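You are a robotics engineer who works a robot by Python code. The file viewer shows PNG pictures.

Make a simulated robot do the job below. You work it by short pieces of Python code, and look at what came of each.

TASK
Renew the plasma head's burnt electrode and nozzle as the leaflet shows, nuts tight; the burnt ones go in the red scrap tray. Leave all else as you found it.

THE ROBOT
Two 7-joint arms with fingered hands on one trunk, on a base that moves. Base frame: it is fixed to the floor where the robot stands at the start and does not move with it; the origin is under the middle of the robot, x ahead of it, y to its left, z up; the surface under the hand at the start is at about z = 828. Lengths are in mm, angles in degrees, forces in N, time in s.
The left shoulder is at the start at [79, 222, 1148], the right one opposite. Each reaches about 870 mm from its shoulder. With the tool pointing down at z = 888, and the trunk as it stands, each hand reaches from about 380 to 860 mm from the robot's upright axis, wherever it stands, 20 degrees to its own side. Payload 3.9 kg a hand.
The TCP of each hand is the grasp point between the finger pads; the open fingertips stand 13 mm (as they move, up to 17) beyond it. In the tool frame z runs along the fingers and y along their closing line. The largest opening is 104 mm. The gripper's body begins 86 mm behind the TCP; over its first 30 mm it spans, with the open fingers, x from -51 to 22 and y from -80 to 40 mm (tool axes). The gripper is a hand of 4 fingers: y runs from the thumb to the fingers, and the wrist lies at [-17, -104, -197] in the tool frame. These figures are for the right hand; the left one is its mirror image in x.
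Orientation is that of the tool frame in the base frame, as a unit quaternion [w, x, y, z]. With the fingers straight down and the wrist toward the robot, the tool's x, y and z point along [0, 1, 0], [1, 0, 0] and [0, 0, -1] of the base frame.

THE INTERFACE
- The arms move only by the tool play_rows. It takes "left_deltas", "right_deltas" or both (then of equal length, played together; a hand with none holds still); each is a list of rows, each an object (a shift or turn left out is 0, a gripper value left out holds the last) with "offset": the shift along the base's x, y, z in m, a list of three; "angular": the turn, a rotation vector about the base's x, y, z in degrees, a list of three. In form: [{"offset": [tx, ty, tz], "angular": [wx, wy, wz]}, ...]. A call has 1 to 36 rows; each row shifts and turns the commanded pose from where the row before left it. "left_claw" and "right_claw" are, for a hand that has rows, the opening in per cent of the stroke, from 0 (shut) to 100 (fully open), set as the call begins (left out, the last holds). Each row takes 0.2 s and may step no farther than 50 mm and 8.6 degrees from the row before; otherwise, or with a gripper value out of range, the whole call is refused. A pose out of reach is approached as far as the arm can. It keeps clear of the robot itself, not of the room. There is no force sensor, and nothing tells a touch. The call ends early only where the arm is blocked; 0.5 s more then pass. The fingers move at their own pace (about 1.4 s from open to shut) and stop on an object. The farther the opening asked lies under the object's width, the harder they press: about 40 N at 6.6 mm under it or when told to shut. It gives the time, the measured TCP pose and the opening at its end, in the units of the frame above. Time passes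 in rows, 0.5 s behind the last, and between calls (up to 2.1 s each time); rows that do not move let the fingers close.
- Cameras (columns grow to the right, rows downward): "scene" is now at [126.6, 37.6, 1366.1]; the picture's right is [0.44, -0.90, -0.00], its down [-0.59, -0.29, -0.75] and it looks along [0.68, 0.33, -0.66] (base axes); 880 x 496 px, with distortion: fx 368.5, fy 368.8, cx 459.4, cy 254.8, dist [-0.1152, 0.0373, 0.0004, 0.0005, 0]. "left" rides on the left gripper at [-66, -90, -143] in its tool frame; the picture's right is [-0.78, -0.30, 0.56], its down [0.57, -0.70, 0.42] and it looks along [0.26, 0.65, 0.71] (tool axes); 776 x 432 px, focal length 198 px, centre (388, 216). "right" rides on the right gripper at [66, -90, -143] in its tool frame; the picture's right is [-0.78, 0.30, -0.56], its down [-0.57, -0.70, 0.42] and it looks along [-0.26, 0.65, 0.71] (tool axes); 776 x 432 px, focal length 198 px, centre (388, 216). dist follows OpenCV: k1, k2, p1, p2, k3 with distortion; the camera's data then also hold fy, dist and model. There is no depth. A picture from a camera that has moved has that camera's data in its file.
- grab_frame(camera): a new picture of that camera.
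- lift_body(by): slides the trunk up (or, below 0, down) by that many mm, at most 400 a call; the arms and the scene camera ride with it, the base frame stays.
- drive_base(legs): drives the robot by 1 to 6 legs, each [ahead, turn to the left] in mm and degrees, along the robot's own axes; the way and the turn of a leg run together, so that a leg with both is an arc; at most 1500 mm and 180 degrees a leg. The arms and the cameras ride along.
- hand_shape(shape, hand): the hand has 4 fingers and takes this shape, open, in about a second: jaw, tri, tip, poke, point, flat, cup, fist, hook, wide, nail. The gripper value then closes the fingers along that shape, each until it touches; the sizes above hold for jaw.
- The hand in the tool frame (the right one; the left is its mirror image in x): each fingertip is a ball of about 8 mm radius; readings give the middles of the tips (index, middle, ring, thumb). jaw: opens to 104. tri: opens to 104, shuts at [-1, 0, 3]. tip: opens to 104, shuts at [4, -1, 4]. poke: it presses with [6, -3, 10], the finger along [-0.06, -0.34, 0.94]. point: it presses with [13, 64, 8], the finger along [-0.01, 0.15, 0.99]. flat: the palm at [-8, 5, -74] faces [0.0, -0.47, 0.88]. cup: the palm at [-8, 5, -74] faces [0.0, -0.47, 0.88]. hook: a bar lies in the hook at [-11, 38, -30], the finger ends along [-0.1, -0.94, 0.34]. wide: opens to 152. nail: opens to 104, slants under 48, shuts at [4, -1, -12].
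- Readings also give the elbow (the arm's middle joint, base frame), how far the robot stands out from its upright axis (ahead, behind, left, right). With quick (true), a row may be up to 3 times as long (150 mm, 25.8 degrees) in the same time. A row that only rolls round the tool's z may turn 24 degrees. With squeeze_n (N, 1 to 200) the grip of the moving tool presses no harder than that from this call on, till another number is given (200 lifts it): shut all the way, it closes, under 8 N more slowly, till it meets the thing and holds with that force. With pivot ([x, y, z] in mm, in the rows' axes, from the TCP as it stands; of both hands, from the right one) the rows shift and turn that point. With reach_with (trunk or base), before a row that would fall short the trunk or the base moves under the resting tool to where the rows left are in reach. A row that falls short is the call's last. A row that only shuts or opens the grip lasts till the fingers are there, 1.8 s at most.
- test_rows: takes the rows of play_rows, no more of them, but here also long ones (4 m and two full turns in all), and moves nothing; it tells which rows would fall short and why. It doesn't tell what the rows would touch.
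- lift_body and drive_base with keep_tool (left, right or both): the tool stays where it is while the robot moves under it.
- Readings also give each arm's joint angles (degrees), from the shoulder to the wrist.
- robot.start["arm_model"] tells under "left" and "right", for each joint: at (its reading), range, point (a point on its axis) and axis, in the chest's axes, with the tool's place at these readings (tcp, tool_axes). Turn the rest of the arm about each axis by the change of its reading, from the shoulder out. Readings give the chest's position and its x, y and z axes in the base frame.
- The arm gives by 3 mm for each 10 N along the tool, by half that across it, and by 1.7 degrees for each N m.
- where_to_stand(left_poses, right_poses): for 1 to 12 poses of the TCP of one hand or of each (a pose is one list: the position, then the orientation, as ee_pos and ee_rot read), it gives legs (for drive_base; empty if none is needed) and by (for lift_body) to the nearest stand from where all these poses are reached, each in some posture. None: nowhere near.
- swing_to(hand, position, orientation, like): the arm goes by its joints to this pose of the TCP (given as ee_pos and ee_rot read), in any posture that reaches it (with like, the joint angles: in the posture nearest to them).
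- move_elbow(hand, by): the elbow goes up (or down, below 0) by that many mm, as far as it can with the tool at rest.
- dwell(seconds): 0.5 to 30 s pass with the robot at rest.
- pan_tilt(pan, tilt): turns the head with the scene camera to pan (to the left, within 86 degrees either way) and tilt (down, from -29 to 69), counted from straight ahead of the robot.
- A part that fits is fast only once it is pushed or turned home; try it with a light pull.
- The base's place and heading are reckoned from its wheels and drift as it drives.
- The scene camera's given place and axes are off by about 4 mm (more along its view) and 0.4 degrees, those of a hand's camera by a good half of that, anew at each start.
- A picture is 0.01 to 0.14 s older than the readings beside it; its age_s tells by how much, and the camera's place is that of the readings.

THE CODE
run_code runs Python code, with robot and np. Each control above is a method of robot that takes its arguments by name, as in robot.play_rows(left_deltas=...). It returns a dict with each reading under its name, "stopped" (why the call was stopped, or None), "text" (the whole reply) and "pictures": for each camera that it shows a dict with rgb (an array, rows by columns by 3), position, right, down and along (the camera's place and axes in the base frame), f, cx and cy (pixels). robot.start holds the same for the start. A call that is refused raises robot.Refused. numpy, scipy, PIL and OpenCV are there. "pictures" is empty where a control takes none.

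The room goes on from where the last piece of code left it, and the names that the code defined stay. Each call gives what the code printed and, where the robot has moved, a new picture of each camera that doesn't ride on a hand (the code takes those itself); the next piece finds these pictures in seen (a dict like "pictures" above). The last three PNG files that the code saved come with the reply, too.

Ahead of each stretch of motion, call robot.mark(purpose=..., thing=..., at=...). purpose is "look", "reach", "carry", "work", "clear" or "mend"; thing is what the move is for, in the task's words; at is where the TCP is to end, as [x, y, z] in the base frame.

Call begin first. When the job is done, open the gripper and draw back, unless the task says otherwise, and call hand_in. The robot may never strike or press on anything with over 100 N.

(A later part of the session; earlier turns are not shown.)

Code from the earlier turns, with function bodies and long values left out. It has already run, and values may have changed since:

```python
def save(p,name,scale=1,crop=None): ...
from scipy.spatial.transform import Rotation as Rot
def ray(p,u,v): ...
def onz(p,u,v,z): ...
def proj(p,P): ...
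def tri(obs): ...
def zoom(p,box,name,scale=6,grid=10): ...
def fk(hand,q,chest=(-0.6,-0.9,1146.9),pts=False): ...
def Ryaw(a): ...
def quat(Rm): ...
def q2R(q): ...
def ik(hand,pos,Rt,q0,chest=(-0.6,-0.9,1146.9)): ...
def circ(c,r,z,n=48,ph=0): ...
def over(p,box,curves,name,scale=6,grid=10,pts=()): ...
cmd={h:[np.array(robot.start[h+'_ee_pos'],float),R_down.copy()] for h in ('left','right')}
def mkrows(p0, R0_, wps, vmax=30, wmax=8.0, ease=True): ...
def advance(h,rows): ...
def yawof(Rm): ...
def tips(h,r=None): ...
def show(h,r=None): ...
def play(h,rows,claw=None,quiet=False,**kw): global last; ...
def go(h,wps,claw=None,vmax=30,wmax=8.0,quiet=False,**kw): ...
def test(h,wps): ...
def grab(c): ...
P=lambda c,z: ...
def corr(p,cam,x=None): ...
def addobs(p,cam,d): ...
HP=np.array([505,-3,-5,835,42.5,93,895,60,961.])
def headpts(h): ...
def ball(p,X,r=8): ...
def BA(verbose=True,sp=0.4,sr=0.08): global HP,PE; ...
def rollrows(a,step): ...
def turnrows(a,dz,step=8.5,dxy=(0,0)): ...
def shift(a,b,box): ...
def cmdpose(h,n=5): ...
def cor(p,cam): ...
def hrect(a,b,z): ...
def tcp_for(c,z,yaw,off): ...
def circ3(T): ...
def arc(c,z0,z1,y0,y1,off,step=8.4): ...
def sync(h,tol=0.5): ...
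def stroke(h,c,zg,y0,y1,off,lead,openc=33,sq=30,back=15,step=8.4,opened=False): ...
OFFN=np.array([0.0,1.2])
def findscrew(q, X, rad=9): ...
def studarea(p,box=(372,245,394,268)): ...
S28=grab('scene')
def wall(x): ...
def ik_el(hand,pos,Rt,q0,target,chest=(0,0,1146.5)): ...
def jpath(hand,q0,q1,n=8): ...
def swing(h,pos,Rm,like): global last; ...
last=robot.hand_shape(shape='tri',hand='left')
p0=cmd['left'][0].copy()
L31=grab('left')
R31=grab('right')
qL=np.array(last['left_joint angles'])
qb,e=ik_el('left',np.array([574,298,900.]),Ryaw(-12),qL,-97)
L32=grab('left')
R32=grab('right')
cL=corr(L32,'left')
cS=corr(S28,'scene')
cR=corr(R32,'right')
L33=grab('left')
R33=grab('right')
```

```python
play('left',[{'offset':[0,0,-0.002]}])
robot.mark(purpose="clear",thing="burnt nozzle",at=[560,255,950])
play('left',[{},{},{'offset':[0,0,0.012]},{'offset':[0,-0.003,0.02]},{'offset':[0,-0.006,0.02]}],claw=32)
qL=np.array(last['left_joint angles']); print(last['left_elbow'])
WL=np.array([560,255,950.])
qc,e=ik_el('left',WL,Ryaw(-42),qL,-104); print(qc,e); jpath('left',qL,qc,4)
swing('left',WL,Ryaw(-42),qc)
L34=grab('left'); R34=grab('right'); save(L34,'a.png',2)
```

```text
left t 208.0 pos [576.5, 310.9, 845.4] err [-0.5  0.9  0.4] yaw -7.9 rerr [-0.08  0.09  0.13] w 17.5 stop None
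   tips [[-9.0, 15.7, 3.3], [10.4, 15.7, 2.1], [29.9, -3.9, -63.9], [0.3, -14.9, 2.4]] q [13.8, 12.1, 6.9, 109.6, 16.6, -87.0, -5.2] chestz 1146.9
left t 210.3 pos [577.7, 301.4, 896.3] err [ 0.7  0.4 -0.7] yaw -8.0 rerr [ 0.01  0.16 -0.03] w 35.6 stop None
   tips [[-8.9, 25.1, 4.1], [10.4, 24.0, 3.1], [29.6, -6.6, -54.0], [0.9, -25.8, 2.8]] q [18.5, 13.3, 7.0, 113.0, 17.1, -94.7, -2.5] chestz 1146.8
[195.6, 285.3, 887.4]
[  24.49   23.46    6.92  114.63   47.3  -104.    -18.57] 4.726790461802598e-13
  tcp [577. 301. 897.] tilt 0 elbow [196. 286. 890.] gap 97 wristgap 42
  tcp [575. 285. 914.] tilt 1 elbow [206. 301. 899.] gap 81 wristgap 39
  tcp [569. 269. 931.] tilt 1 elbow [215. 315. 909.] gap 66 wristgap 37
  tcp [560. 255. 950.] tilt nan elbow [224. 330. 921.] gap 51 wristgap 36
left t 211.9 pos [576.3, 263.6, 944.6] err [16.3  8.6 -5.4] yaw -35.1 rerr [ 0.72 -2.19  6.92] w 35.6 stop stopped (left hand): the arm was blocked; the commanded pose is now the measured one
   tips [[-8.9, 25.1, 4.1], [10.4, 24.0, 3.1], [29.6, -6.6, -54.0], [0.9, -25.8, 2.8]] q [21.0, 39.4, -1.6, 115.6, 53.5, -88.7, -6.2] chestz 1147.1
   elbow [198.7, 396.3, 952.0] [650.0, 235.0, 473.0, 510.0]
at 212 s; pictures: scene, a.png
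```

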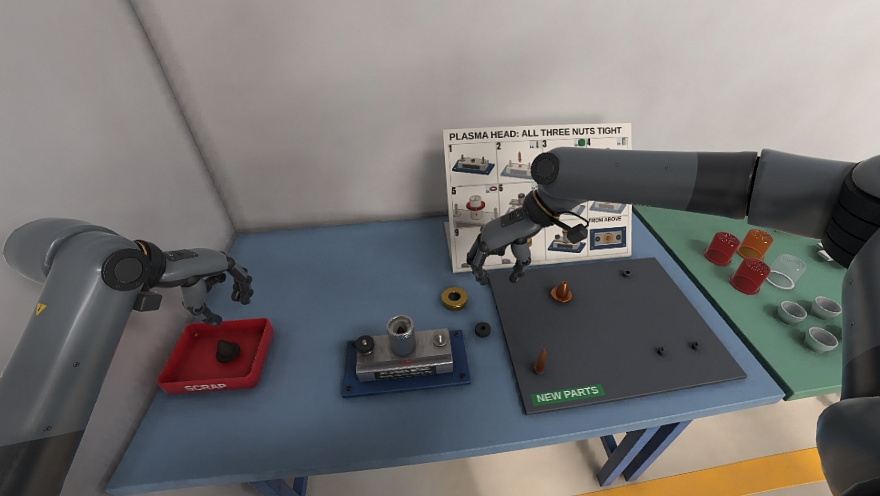

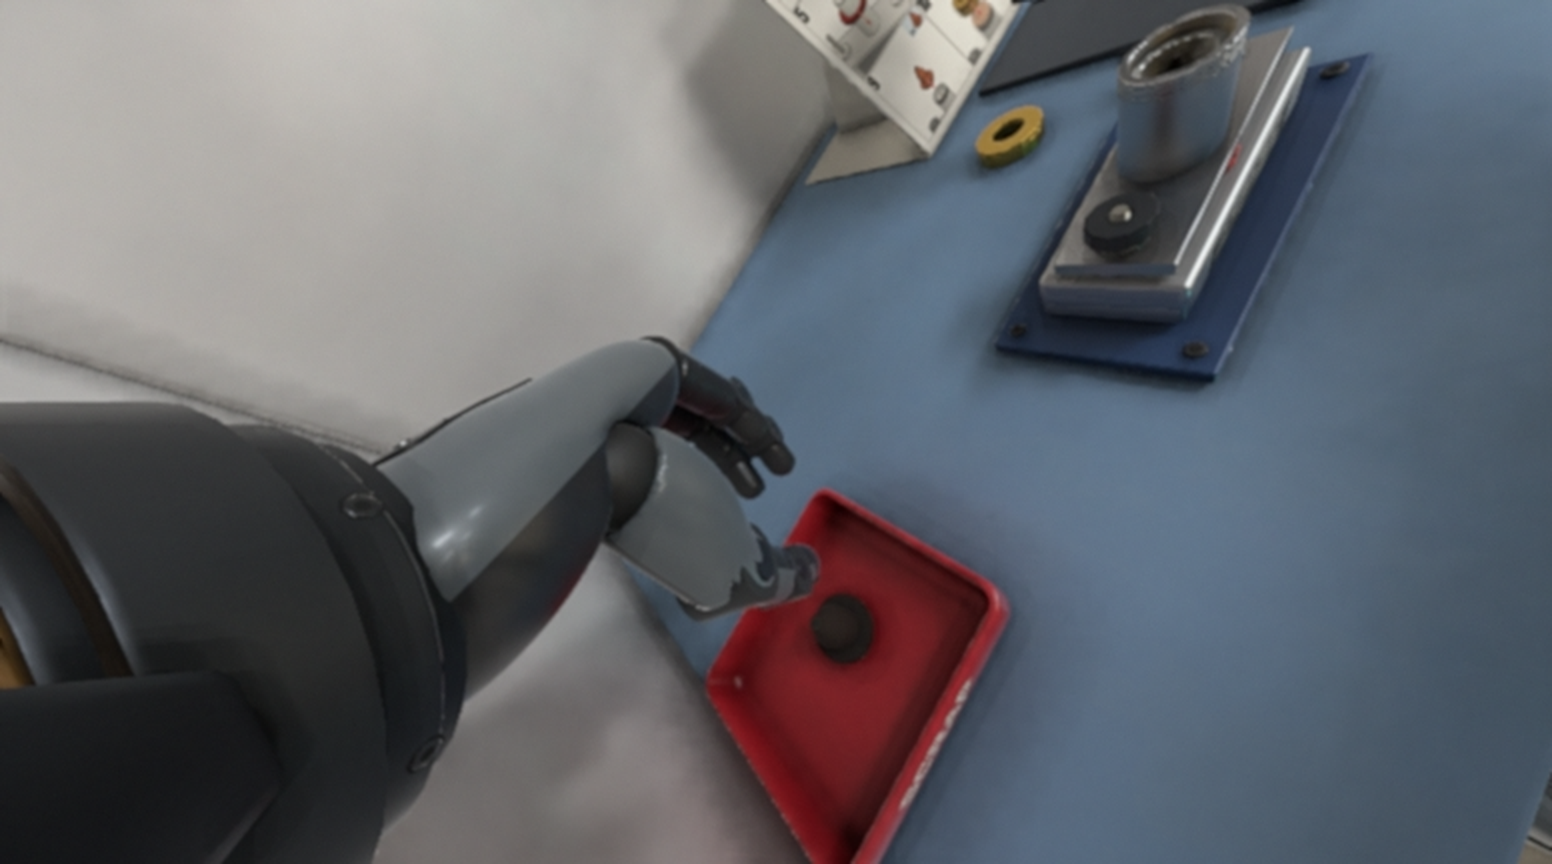

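```python
print(last['text'])
robot.mark(purpose="mend",thing="left elbow at the wall",at=[576,264,945])
last=robot.move_elbow(hand='left',by=-35)
cmd['left']=[np.array(last['left_ee_pos']),q2R(last['left_ee_rot'])]
show('left'); print(last['left_elbow'],last['stands out'],last['robot x, y, heading'],last['chest position']); show('right')
L35=grab('left'); R35=grab('right'); S35=grab('scene'); save(L35,'a.png',2)
H=headpts(HP)
for n,p,cam in (('R32',R32,'right'),('R34',R34,'right'),('R35',R35,'right'),('L35',L35,'left'),('S28',S28,'scene'),('S35',S35,'scene')):
    q=corr(p,cam); s=n
    for k in ('scrFL','scrBL','scrFR','scrBR'):
        o=findscrew(q,H[k])
        if o: s+=' %s %s a%.0f q%.2f'%(k,o[0]-H[k][:2],o[1],o[2])
    print(s)
```

```text
t: 211.9
left_ee_pos: [576.3, 263.6, 944.6]
left_ee_rot: [0.002, 0.887, 0.461, 0.02]
left_grip_width: 35.6
left_shape: tri
left_fingertips: [[-8.9, 25.1, 4.1], [10.4, 24.0, 3.1], [29.6, -6.6, -54.0], [0.9, -25.8, 2.8]]
left_joint angles: [21.0, 39.4, -1.6, 115.6, 53.5, -88.7, -6.2]
left_elbow: [198.7, 396.3, 952.0]
right_ee_pos: [594.2, -190.8, 904.6]
right_ee_rot: [-0.002, 0.135, 0.991, 0.0]
right_grip_width: 37.9
right_shape: tri
right_fingertips: [[8.9, 26.6, 4.0], [-11.2, 27.4, 2.8], [-29.7, -6.4, -54.2], [-0.2, -27.7, 2.8]]
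right_joint angles: [85.9, 72.2, -91.4, 95.8, 129.6, -47.1, -50.6]
right_elbow: [282.7, -429.8, 1215.7]
trunk travel left (down, up): [-599.0, 341.0]
robot x, y, heading: [4.0, -0.5, 0.2]
stands out: [650.0, 235.0, 473.0, 510.0]
chest position: [0.4, -1.7, 1147.1]
chest axes: [[1.0, -0.0001, 0.0], [0.0001, 1.0, 0.0008], [0.0, -0.0008, 1.0]]
head pan, tilt: [-11.9, 39.9]
stopped (left hand): the arm was blocked; the commanded pose is now the measured one
left t 212.9 pos [576.1, 264.6, 942.5] err [0. 0. 0.] yaw -34.8 rerr [0. 0. 0.] w 35.6 stop None
   tips [[-8.9, 25.1, 4.1], [10.4, 24.0, 3.1], [29.6, -6.6, -54.0], [0.9, -25.8, 2.8]] q [23.3, 23.4, 5.7, 114.3, 41.5, -99.1, -15.2] chestz 1145.7
[218.4, 331.4, 917.1] [650.0, 235.0, 395.0, 509.0] [4.0, -0.5, 0.2] [0.4, -0.5, 1145.7]
right t 212.9 pos [594.4, -190.0, 904.6] err [-0.6  0.  -0.4] yaw 74.5 rerr [ 0.03  0.23 -0.51] w 37.9 stop None
   tips [[8.9, 26.6, 4.0], [-11.2, 27.4, 2.8], [-29.7, -6.4, -54.2], [-0.2, -27.7, 2.8]] q [85.9, 72.1, -91.4, 95.8, 129.6, -47.0, -50.6] chestz 1145.7
R32 scrFR [ 0.84 -1.52] a62 q0.95 scrBR [ 0.29 -1.13] a62 q0.97
R34 scrFR [ 0.65 -0.35] a65 q0.93 scrBR [ 0.23 -0.16] a62 q0.92
R35 scrFR [-0.14  0.  ] a69 q0.96 scrBR [-0.33  0.22] a63 q0.94
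L35 scrFL [1.13 1.17] a67 q0.94 scrBL [2.06 1.49] a69 q0.81 scrFR [ 0.36 -0.63] a77 q0.66
S28 scrFL [-0.87 -0.2 ] a61 q0.91 scrFR [-0.93 -0.56] a60 q0.94 scrBR [ 0.99 -0.48] a76 q0.67
S35 scrFL [-0.42 -0.94] a63 q0.95 scrFR [-0.24 -1.09] a71 q0.94 scrBR [ 0.36 -0.37] a73 q0.70
at 213 s; pictures: scene, a.png
```

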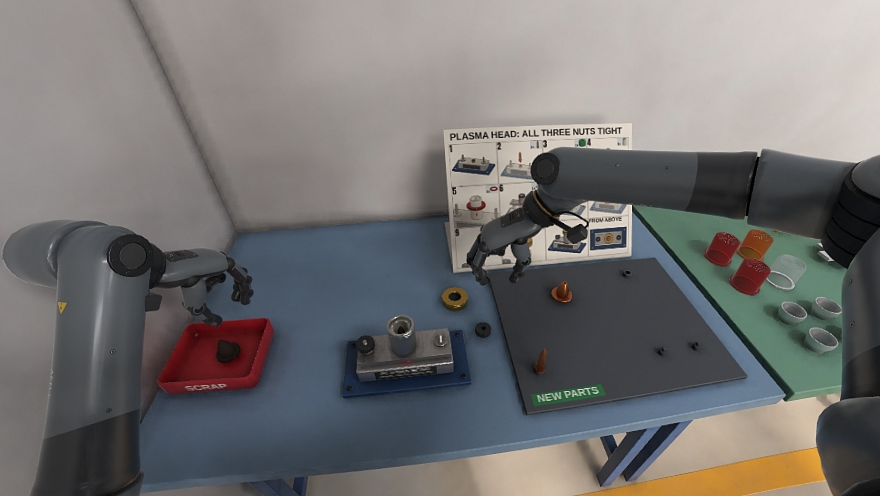

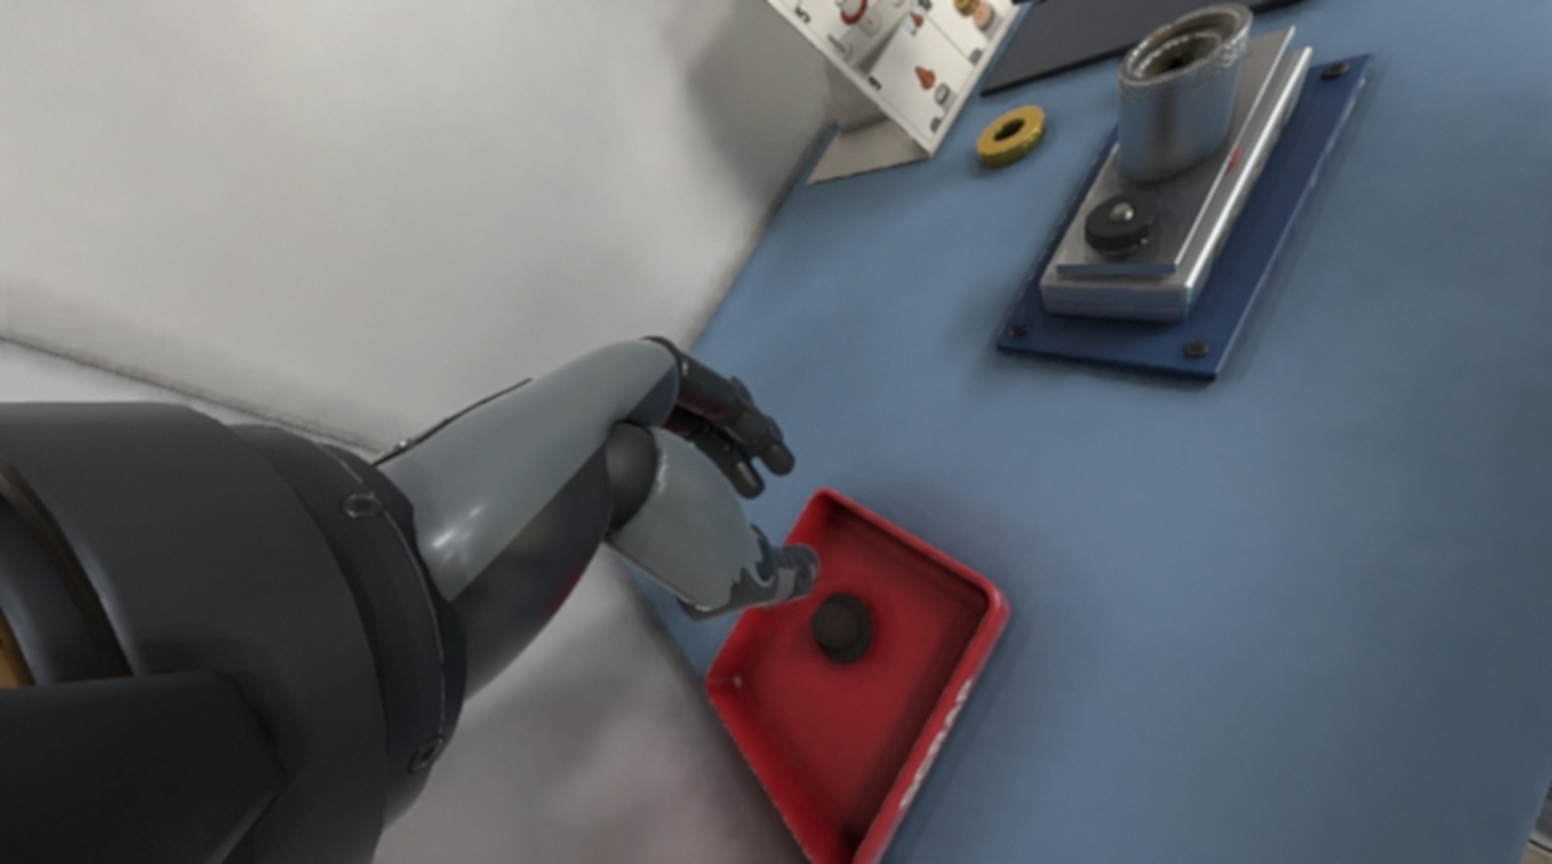

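```python
BA(sp=0.8,sr=0.12); H=headpts(HP); SR=H['studR'][:2]; SL=H['studL'][:2]; C=HP[:2].copy(); print(SR,SL,C)
print(sync('right'))
robot.mark(purpose="reach",thing="left thumb nut",at=[508,55,890])
wps=[(P((585,-110),955),Ryaw(95),30,8.5),(P((540,30),960),Ryaw(135),30,8.5),(tcp_for(SL,925,150,OFFN),Ryaw(150),20,8.5)]
go('right',wps,claw=36)
R36=grab('right'); L36=grab('left'); S36=grab('scene')
zoom(R36,(230,170,460,400),'a.png',5); zoom(L36,(480,0,700,200),'b.png',5)
```

```text
{'scene': array([ 1.27,  1.93, -3.11, -0.08,  0.22,  0.12]), 'left': array([ 0.66,  0.39, -0.91, -0.17,  0.07,  0.07]), 'right': array([ 1.62, -1.38, -1.21,  0.08,  0.13, -0.19])}
HP [503.2   -4.6   -4.47 831.93  42.96  92.73 892.79  59.63 960.96] sd [0.38 0.39 0.12 0.86 0.14 0.24 0.79 0.21 0.75]
rms px 0.17282205248319418 max 0.4873322571682337 fobs [ 0.26 -0.49  0.59 -0.28  0.27  0.4  -0.19  0.33]
[498.55 -64.05] [507.85  54.85] [503.2  -4.6]
[-0.38 -0.53 -0.77]
right t 215.8 pos [509.8, 55.7, 926.5] err [0.91 1.45 1.5 ] yaw 149.3 rerr [-0.21  0.14 -0.67] w 37.9 stop None
   tips [[8.9, 26.6, 4.0], [-11.2, 27.4, 2.8], [-29.7, -6.4, -54.2], [-0.2, -27.7, 2.8]] q [90.4, 28.9, -78.6, 73.3, 132.3, -85.5, -90.2] chestz 1145.2
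at 216 s; pictures: scene, a.png, b.png
```

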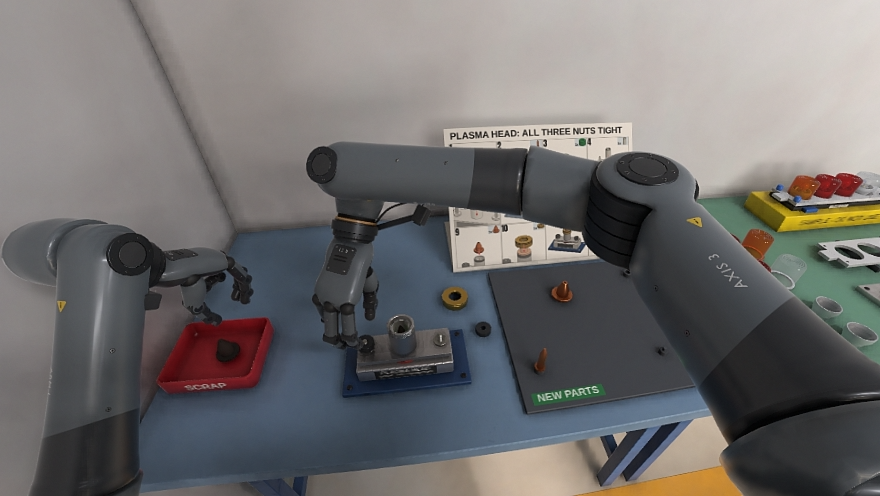

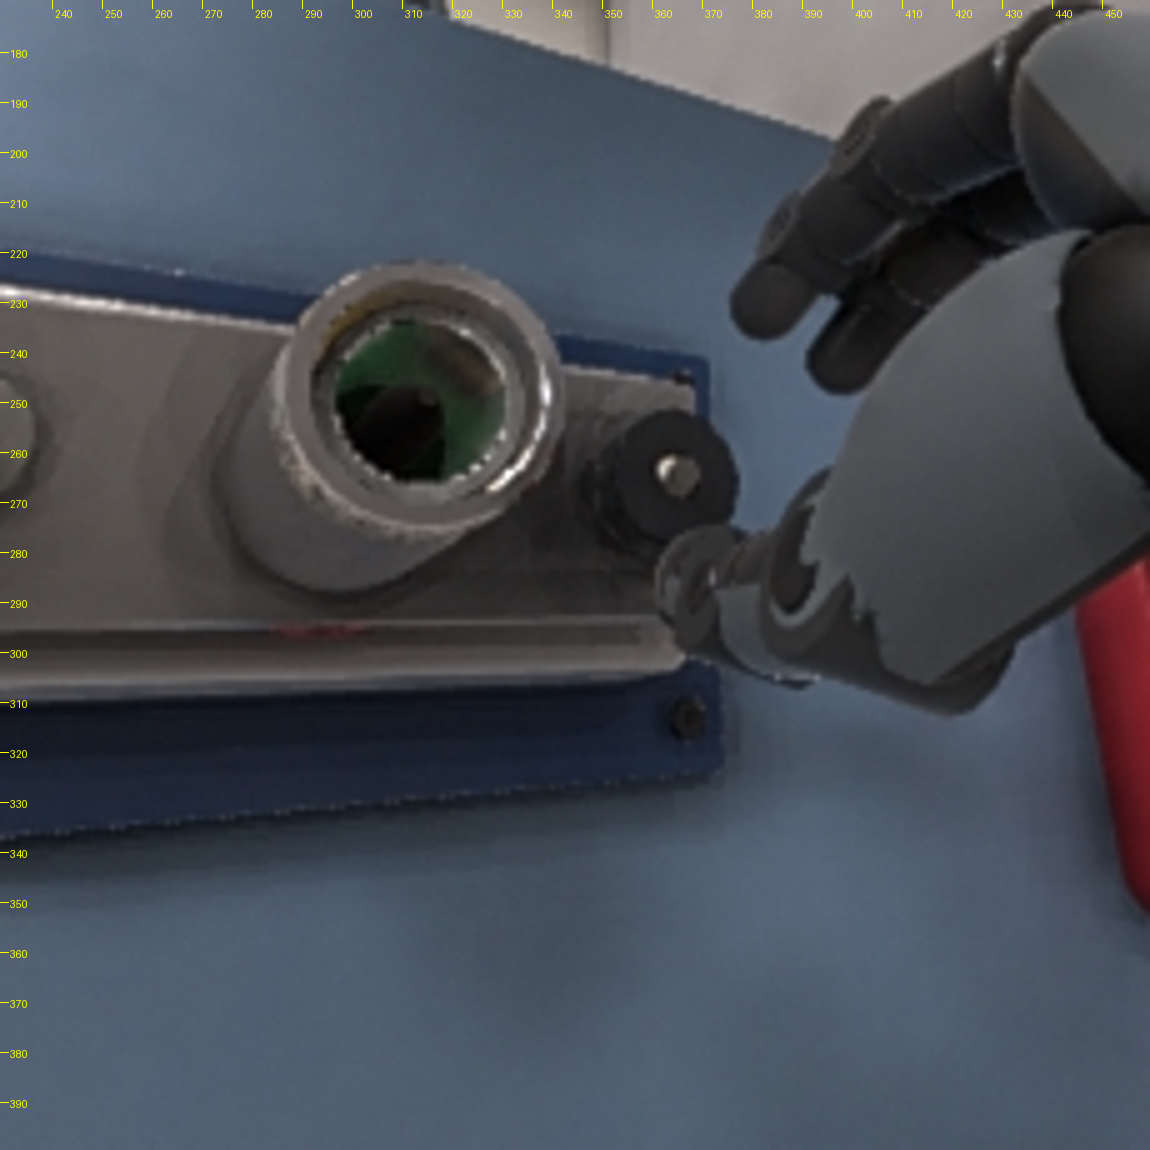

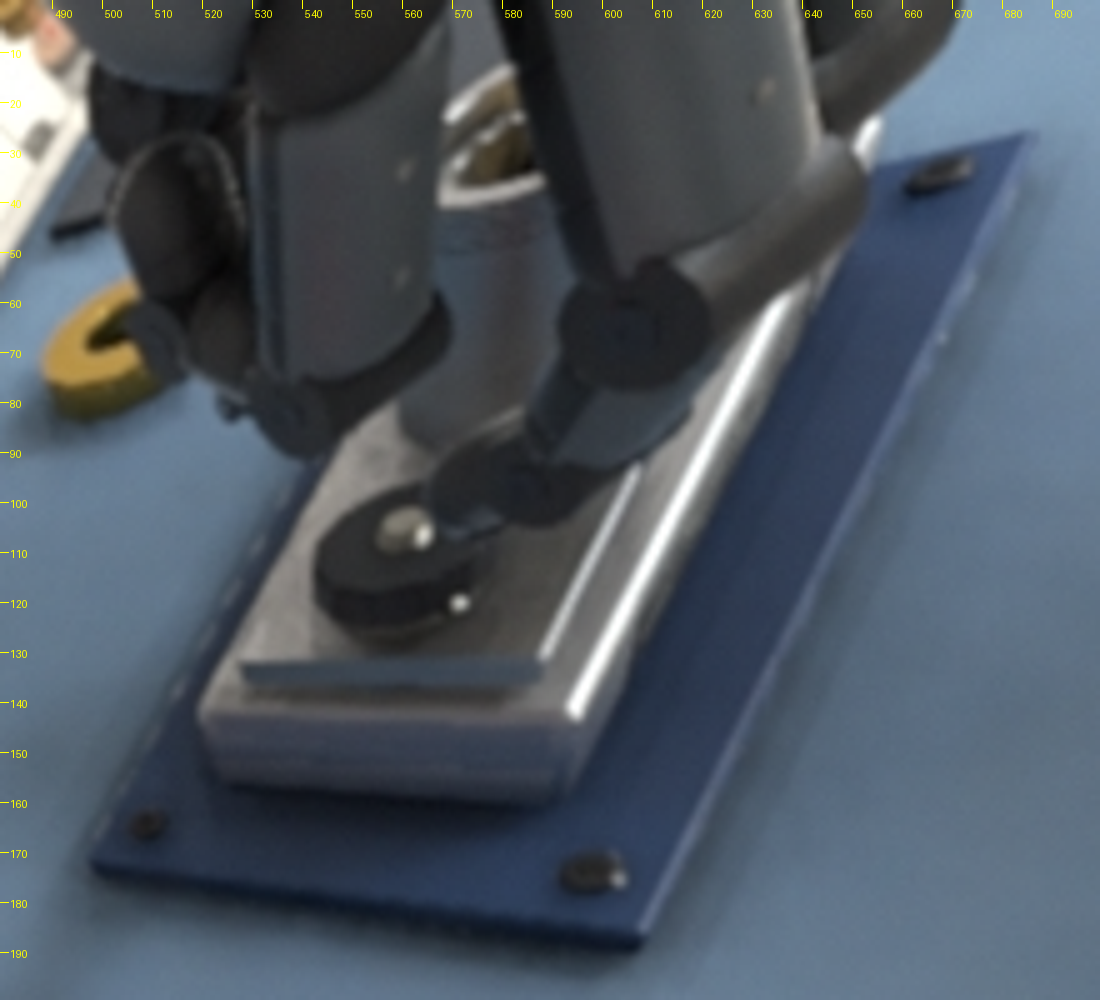

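```python
q=corr(R36,'right'); print(onz(q,365.6,263.3,892.8),SL, findscrew(q,H['scrBL']),H['scrBL'])
cmd['right'][1]=Rot.from_euler('z',-0.45,degrees=True).as_matrix()@cmd['right'][1]
def unwrap(y,ref): return y+360*np.round((ref-y)/360)
def stroke(h,c,zg,y0,y1,off,lead,openc=33,sq=30,back=15,step=8.4,opened=False):
    yc=unwrap(yawof(cmd[h][1]),(y0+y1)/2)
    if not opened:
        p=cmd[h][0].copy(); p[2]=zg
        rows=mkrows(cmd[h][0],cmd[h][1],[(p,cmd[h][1])])+[{}]
        rows+=rollrows(y0-yc,back)
        d=(tcp_for(c,zg,y0,off)-p)/1000
        play(h,rows+[{'offset':[float(x) for x in d]}],claw=openc,quiet=True)
        if last['stopped']: return None
    play(h,[{},{}],claw=0,squeeze_n=sq,quiet=True); z0=last[h+'_ee_pos'][2]; c0=circ3(tips(h)); t0=circ3(np.array(last[h+'_fingertips']))
    go(h,arc(c,zg,zg+lead,y0,y1,off,step),quiet=True)
    z1=last[h+'_ee_pos'][2]; ye=unwrap(yawof(q2R(last[h+'_ee_rot'])),y1)
    print('t',last['t'],'zg %.1f z0 %.1f z1 %.1f'%(zg,z0,z1),'yaw %.1f'%ye,'c0',c0,t0[:2],'c1',circ3(tips(h)),circ3(np.array(last[h+'_fingertips']))[:2],'w',last[h+'_grip_width'],last['stopped'])
    return z0,z1
OFFN=np.array([0.3,1.2])
go('right',[(tcp_for(SL,903,132,OFFN),Ryaw(132),10),(tcp_for(SL,890.2,126,OFFN),Ryaw(126),6)])
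robot.mark(purpose="work",thing="left thumb nut",at=[508,55,891])
zg=890.2
o=stroke('right',SL,zg,126,216,OFFN,0.5,opened=True,step=7); tot=90
show('right'); print(last['right_elbow'])
R37=grab('right'); L37=grab('left'); S37=grab('scene')
zoom(R37,(290,150,460,330),'a.png',6); zoom(L37,(480,0,700,200),'b.png',5)
```

```text
[506.55  54.25 892.8 ] [507.85  54.85] (array([552.39,  84.88]), np.float64(64.26137934306348), np.float64(0.8684210526315789)) [553.26  84.49 831.93]
right t 217.3 pos [508.3, 54.2, 889.1] err [-0.5   0.15 -1.1 ] yaw 125.9 rerr [-0.29  0.51 -0.11] w 37.9 stop None
   tips [[8.9, 26.6, 4.0], [-11.2, 27.4, 2.8], [-29.7, -6.4, -54.2], [-0.2, -27.7, 2.8]] q [87.3, 36.6, -82.9, 85.0, 129.7, -65.4, -71.7] chestz 1147.1
t 222.1 zg 890.2 z0 888.8 z1 890.3 yaw 215.7 c0 [507.54  55.89  13.16] [-0.81  1.65] c1 [507.91  55.38  12.56] [-1.94  1.67] w 19.7 None
right t 222.1 pos [510.4, 54.8, 890.3] err [ 1.75 -0.99 -0.4 ] yaw -144.3 rerr [-0.46  0.11 -0.26] w 19.7 stop None
   tips [[7.6, 17.0, 2.9], [-10.8, 17.4, 4.3], [-30.3, -4.1, -64.3], [-0.1, -17.8, 1.6]] q [92.8, 7.9, -83.8, 57.2, 115.3, -112.6, -146.9] chestz 1145.3
[372.4, -139.1, 1160.9]
at 222 s; pictures: scene, a.png, b.png
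```

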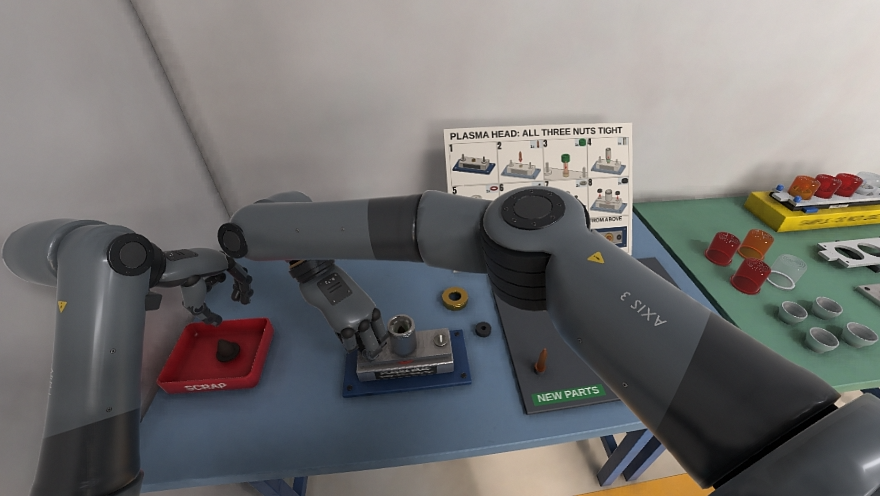

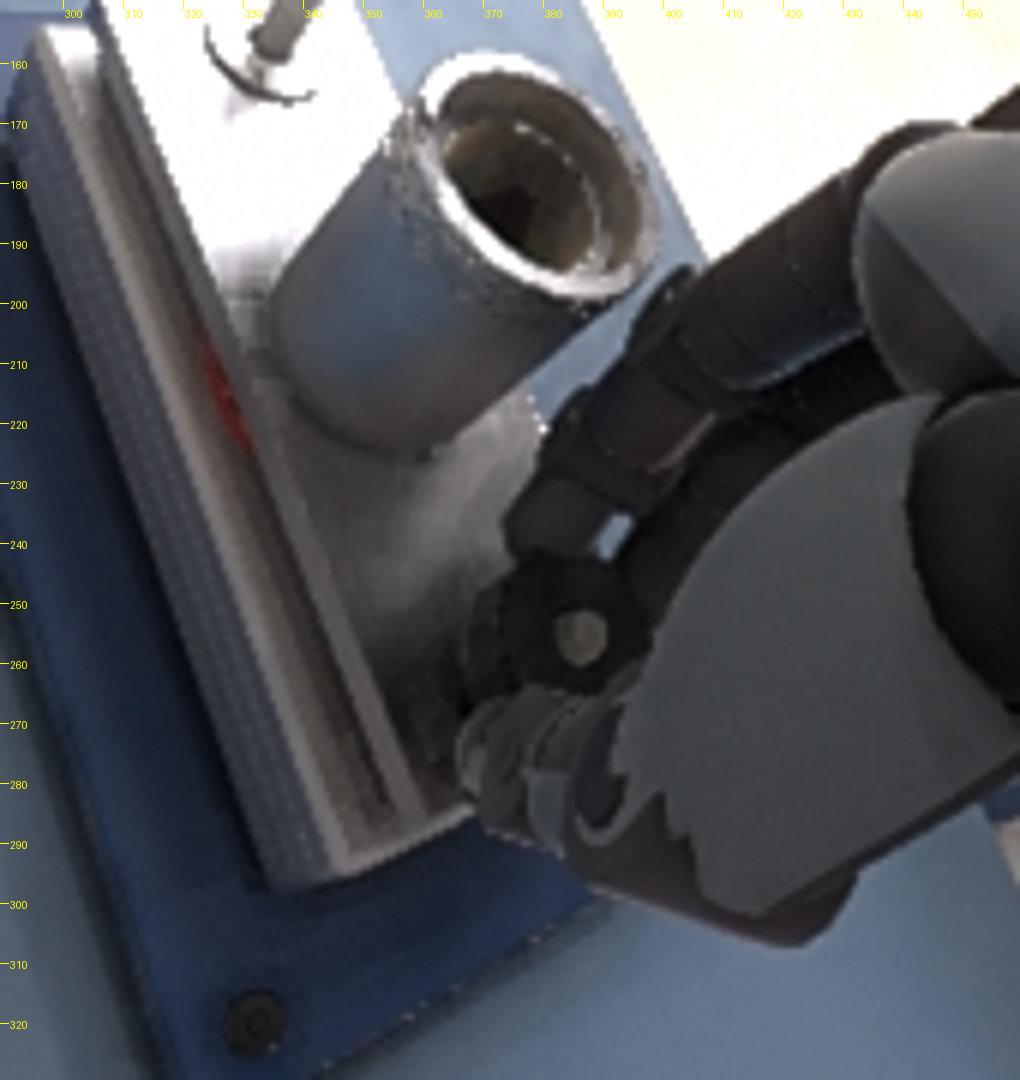

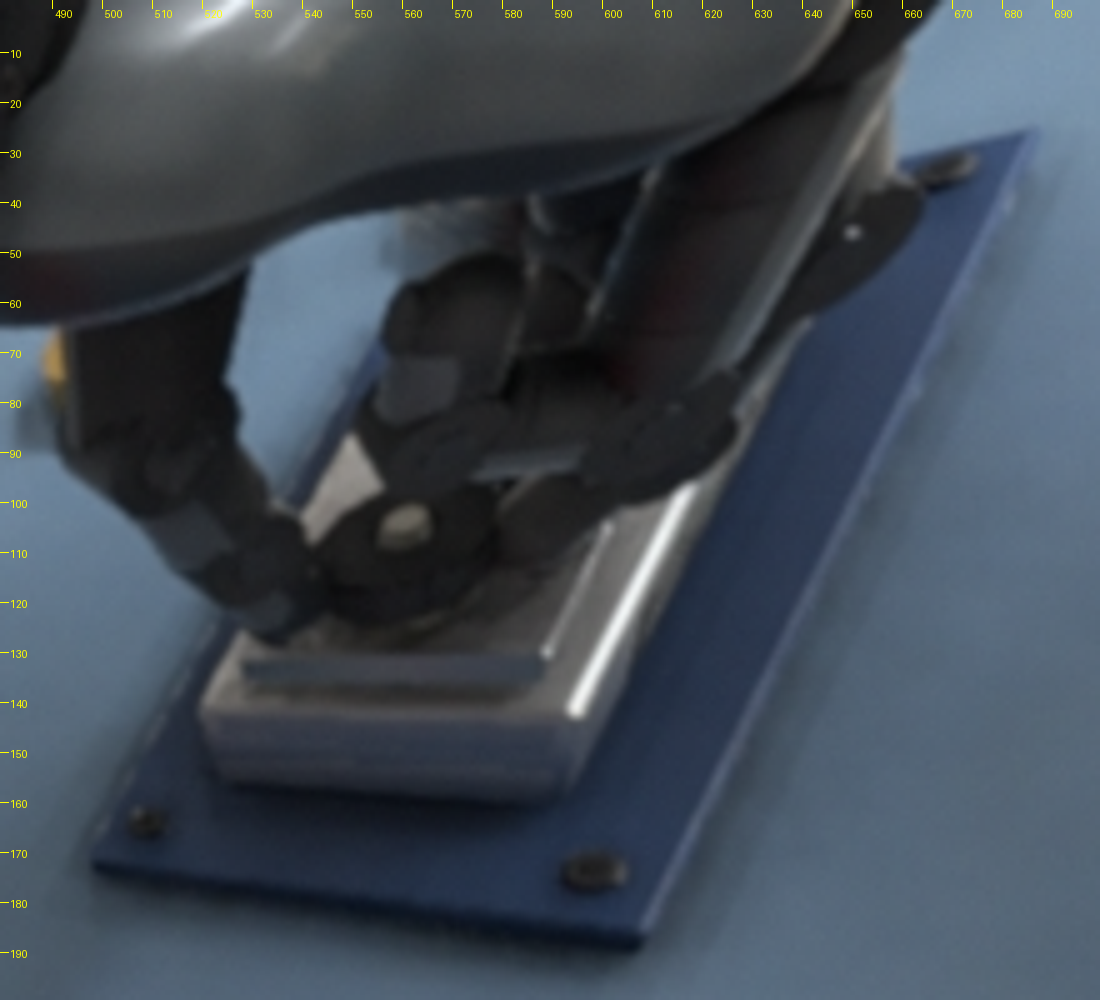

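```python
OFFL=np.array([0.9,1.2])
for i in range(7):
    sync('right')
    zg+=0.31
    o=stroke('right',SL,zg,123,214,OFFL,0.4); tot+=91
    if o is None or last['stopped']: break
print(tot); show('right')
R38=grab('right'); L38=grab('left')
zoom(R38,(290,150,460,330),'a.png',6); zoom(L38,(500,60,640,160),'b.png',8)
```

```text
t 229.5 zg 890.5 z0 889.7 z1 889.7 yaw 214.1 c0 [508.48  55.72  13.47] [0.59 1.85] c1 [507.18  54.27  12.77] [0.51 2.67] w 19.7 None
t 237.2 zg 890.8 z0 891.1 z1 890.2 yaw 213.7 c0 [508.01  56.93  13.51] [0.29 1.91] c1 [507.68  55.81  13.71] [0.32 1.68] w 20.6 None
t 245.0 zg 891.1 z0 890.1 z1 891.7 yaw 214.1 c0 [509.12  56.77  12.83] [-0.99  2.42] c1 [507.5   54.98  12.95] [0.51 1.55] w 18.8 None
t 252.6 zg 891.4 z0 890.3 z1 891.5 yaw 214.1 c0 [507.53  56.75  13.29] [0.69 2.17] c1 [508.51  55.45  13.32] [0.09 0.66] w 19.8 None
t 259.2 zg 891.7 z0 891.7 z1 892.0 yaw 213.9 c0 [507.72  57.41  14.24] [0.71 2.73] c1 [508.87  53.71  13.91] [2.23 2.38] w 21.0 None
t 266.9 zg 892.1 z0 890.9 z1 892.0 yaw 213.8 c0 [506.03  54.52  13.41] [1.86 2.2 ] c1 [506.42  53.91  12.8 ] [0.88 2.26] w 21.0 None
t 274.6 zg 892.4 z0 893.2 z1 893.3 yaw 213.9 c0 [507.87  55.72  13.32] [1.71 2.56] c1 [507.37  54.82  13.21] [1.2 1.7] w 17.9 None
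727
right t 274.6 pos [508.1, 56.8, 893.3] err [-0.24  0.54  0.53] yaw -146.1 rerr [-0.41 -0.04 -0.05] w 17.9 stop None
   tips [[8.8, 18.8, 4.1], [-11.1, 15.8, 4.3], [-29.8, -4.5, -64.4], [-2.3, -18.2, 2.1]] q [93.5, 8.3, -83.9, 57.3, 117.0, -112.3, -145.3] chestz 1142.1
at 275 s; pictures: scene, a.png, b.png
```

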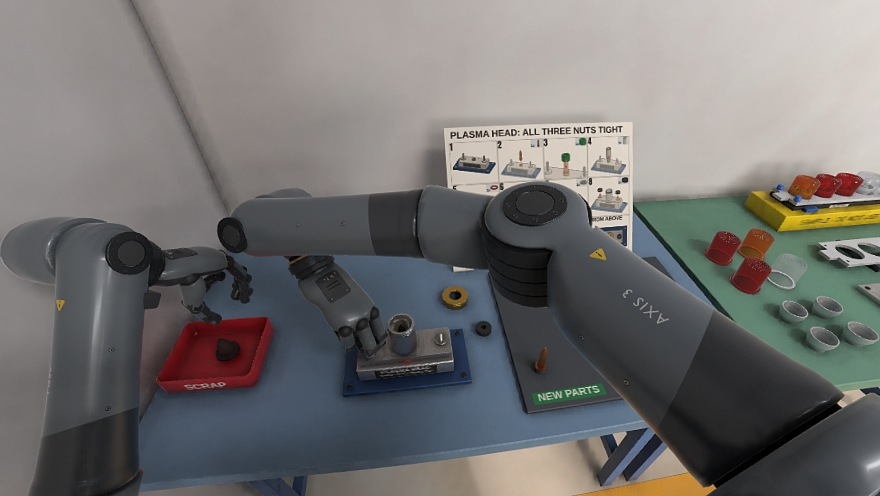

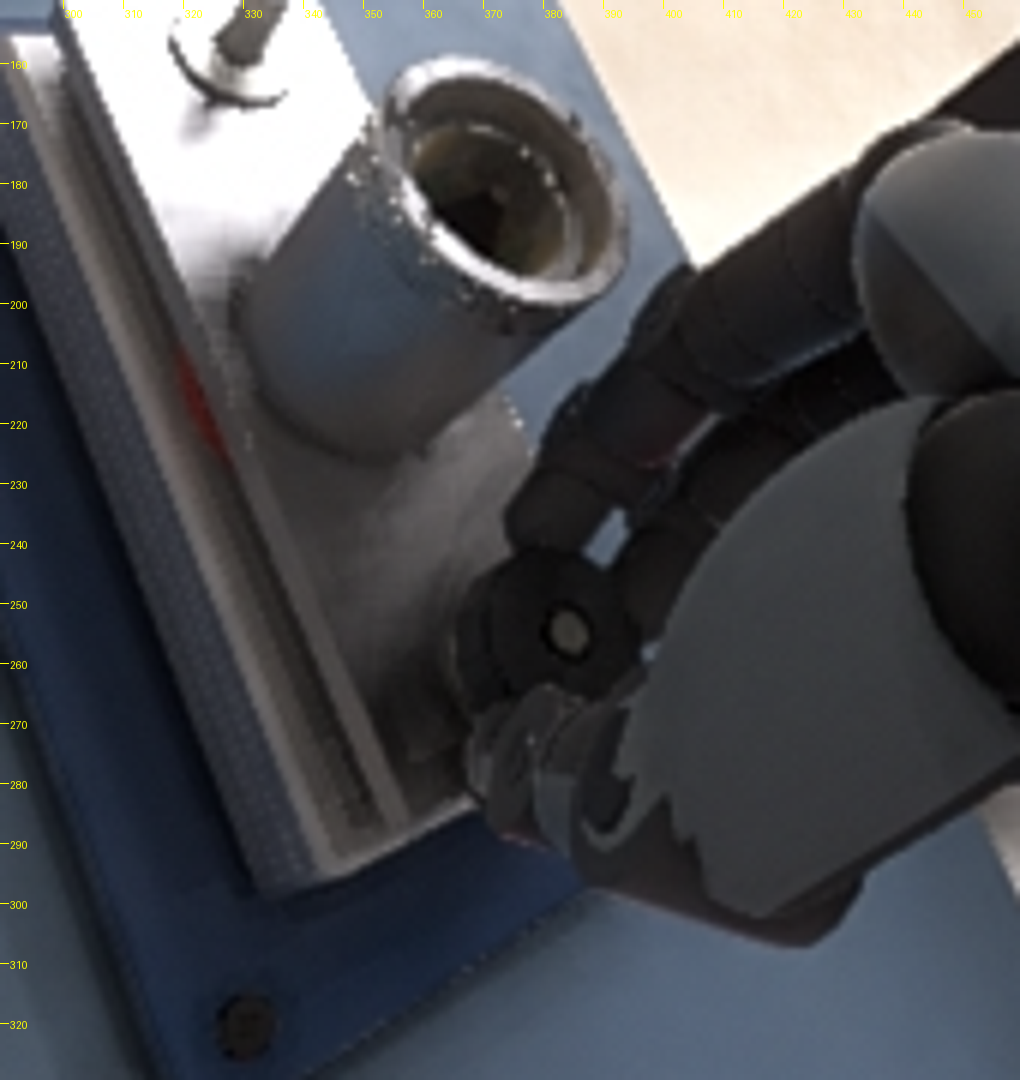

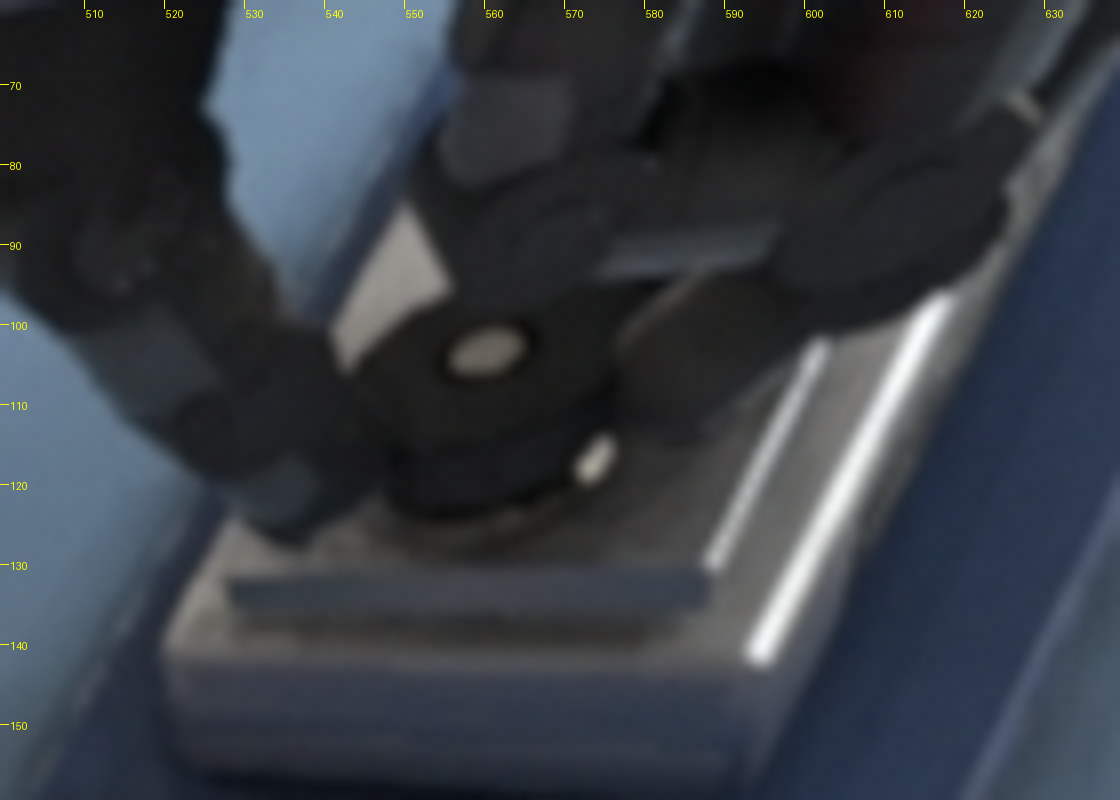

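```python
for i in range(9):
    sync('right')
    zg+=0.31
    lead=0.4 if tot<1330 else 4.0
    o=stroke('right',SL,zg,123,214,OFFL,lead); tot+=91
    if o is None or last['stopped']: break
    if lead>1: break
print(tot); show('right')
R39=grab('right'); L39=grab('left')
zoom(R39,(290,150,460,330),'a.png',6); zoom(L39,(500,60,640,160),'b.png',8)
```

```text
t 282.2 zg 892.7 z0 891.2 z1 892.1 yaw 213.9 c0 [508.26  56.67  12.63] [1.14 2.72] c1 [506.49  54.7   13.63] [2.19 1.74] w 18.2 None
t 289.7 zg 893.0 z0 892.9 z1 892.5 yaw 213.5 c0 [506.67  57.29  13.29] [0.78 2.37] c1 [507.85  53.91  12.88] [1.84 1.89] w 19.6 None
t 298.3 zg 893.3 z0 891.7 z1 895.2 yaw 213.4 c0 [506.76  56.33  13.16] [1.23 1.43] c1 [507.35  54.33  12.93] [1.69 1.18] w 19.2 None
t 305.9 zg 893.6 z0 893.2 z1 894.1 yaw 213.8 c0 [507.62  56.46  12.76] [0.74 1.74] c1 [508.66  55.71  13.08] [1.26 0.41] w 17.7 None
t 312.8 zg 893.9 z0 893.9 z1 893.4 yaw 213.6 c0 [507.07  56.7   12.96] [0.67 2.33] c1 [507.04  54.62  12.78] [1.08 2.12] w 17.8 None
t 320.5 zg 894.2 z0 895.1 z1 895.9 yaw 213.8 c0 [507.97  56.22  13.12] [-0.28  3.42] c1 [508.08  56.12  13.12] [0.83 1.77] w 18.4 None
t 328.2 zg 894.5 z0 894.9 z1 895.6 yaw 213.5 c0 [508.59  55.95  12.48] [1.64 2.07] c1 [506.96  53.79  12.65] [1.79 1.84] w 17.8 None
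t 335.6 zg 894.8 z0 894.2 z1 900.7 yaw 213.9 c0 [507.55  55.77  12.94] [-0.11  2.64] c1 [507.13  54.01  12.39] [0.64 2.08] w 17.4 None
1455
right t 335.6 pos [508.5, 55.7, 900.7] err [ 0.16 -0.56  1.85] yaw -146.1 rerr [ 0.1  -0.05 -0.05] w 17.4 stop None
   tips [[8.2, 18.3, 3.8], [-11.2, 15.5, 3.2], [-29.7, -3.9, -63.9], [0.1, -17.3, 2.3]] q [94.4, 9.8, -83.7, 59.1, 118.2, -112.2, -144.6] chestz 1141.1
at 336 s; pictures: scene, a.png, b.png
```

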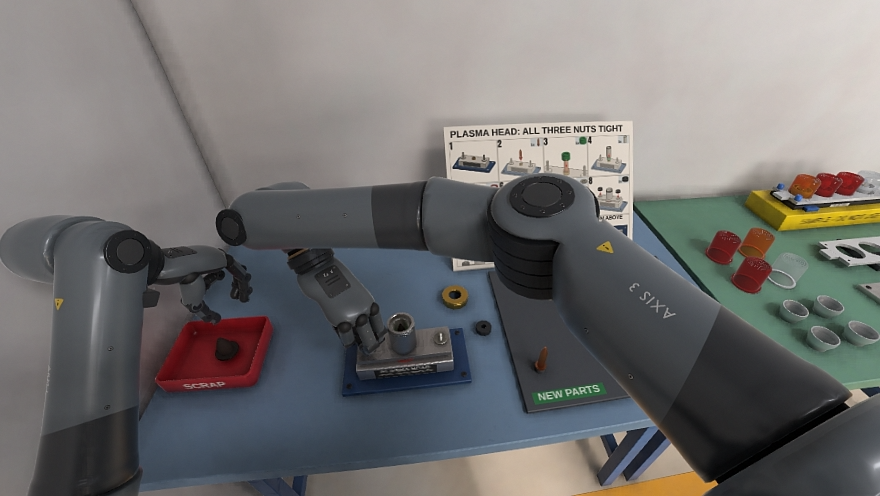

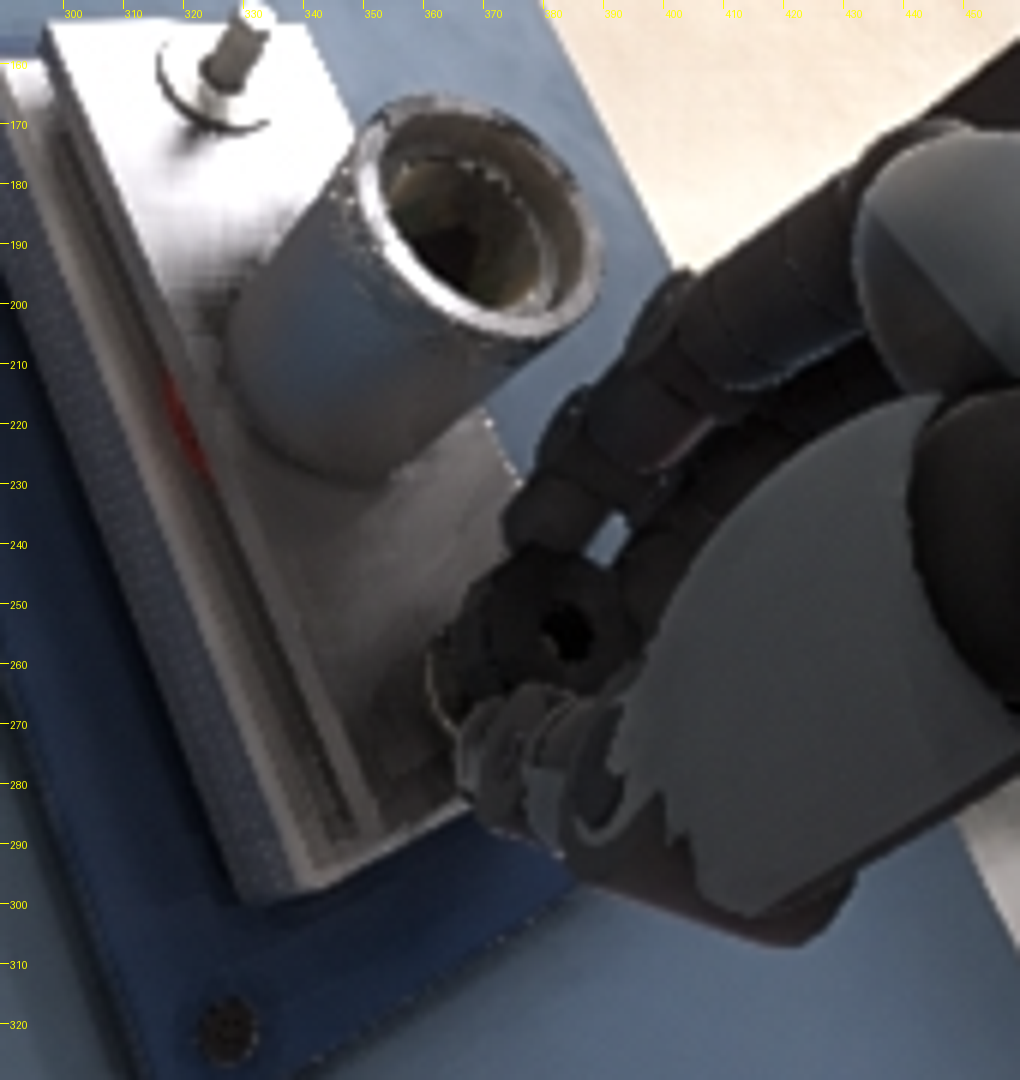

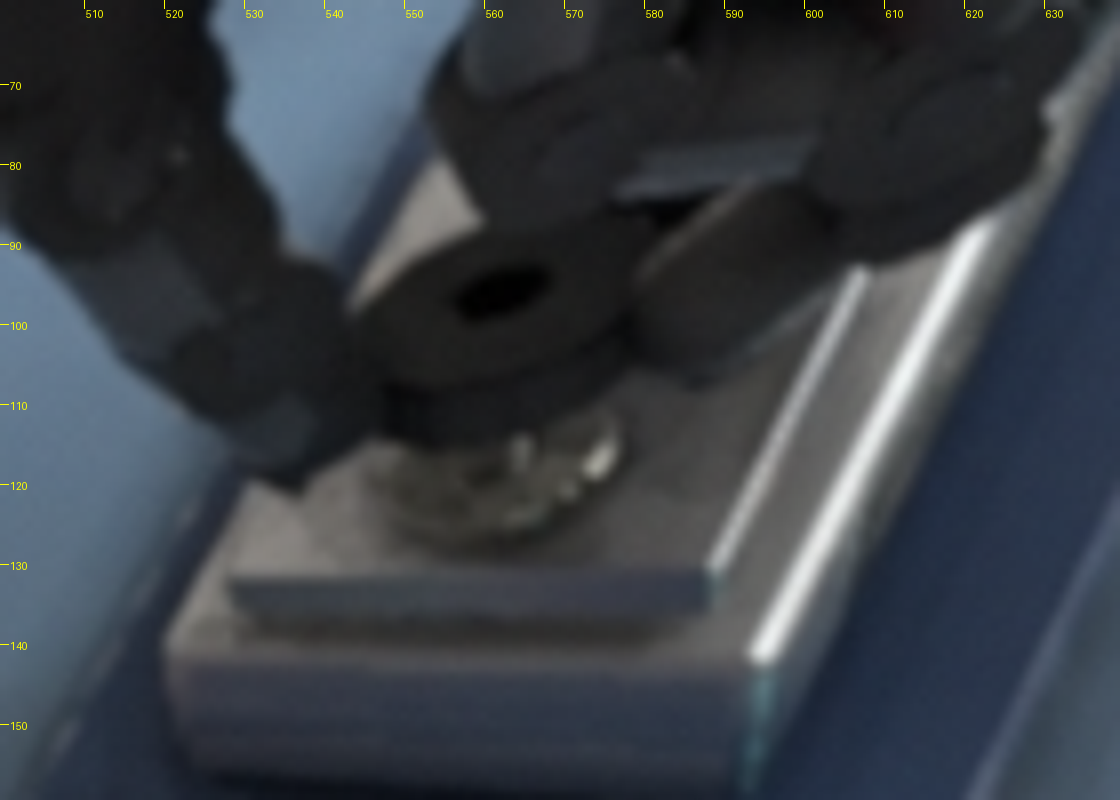

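```python
sync('right')
PNL=np.array([505.,145.])
robot.mark(purpose="carry",thing="left thumb nut",at=[505,145,833])
p0=cmd['right'][0].copy(); print(p0)
go('right',[(P(p0,917),Ryaw(212),7)],quiet=True)
R40=grab('right'); L40=grab('left')
go('right',[(P((507,75),915),Ryaw(180),25,8.4),(P((505,135),900),Ryaw(150),25,8.4),(P(PNL,855),Ryaw(145),20),(P(PNL,838),Ryaw(145),9),(P(PNL,832.3),Ryaw(145),3)])
R41=grab('right'); S41=grab('scene'); L41=grab('left')
zoom(R40,(290,150,460,330),'b.png',6); save(R41,'a.png',2); save(L41,'c.png',2)
```

```text
[508.34  56.26 898.85]
right t 340.1 pos [504.2, 145.2, 833.6] err [-0.8  0.2  1.3] yaw 144.3 rerr [-0.31  0.1  -0.74] w 17.3 stop None
   tips [[8.2, 19.6, 3.4], [-10.6, 15.4, 4.0], [-29.7, -3.9, -63.9], [0.7, -18.3, 2.5]] q [89.0, 8.8, -85.4, 53.2, 132.6, -76.8, -91.9] chestz 1138.9
at 340 s; pictures: scene, b.png, a.png, c.png
```

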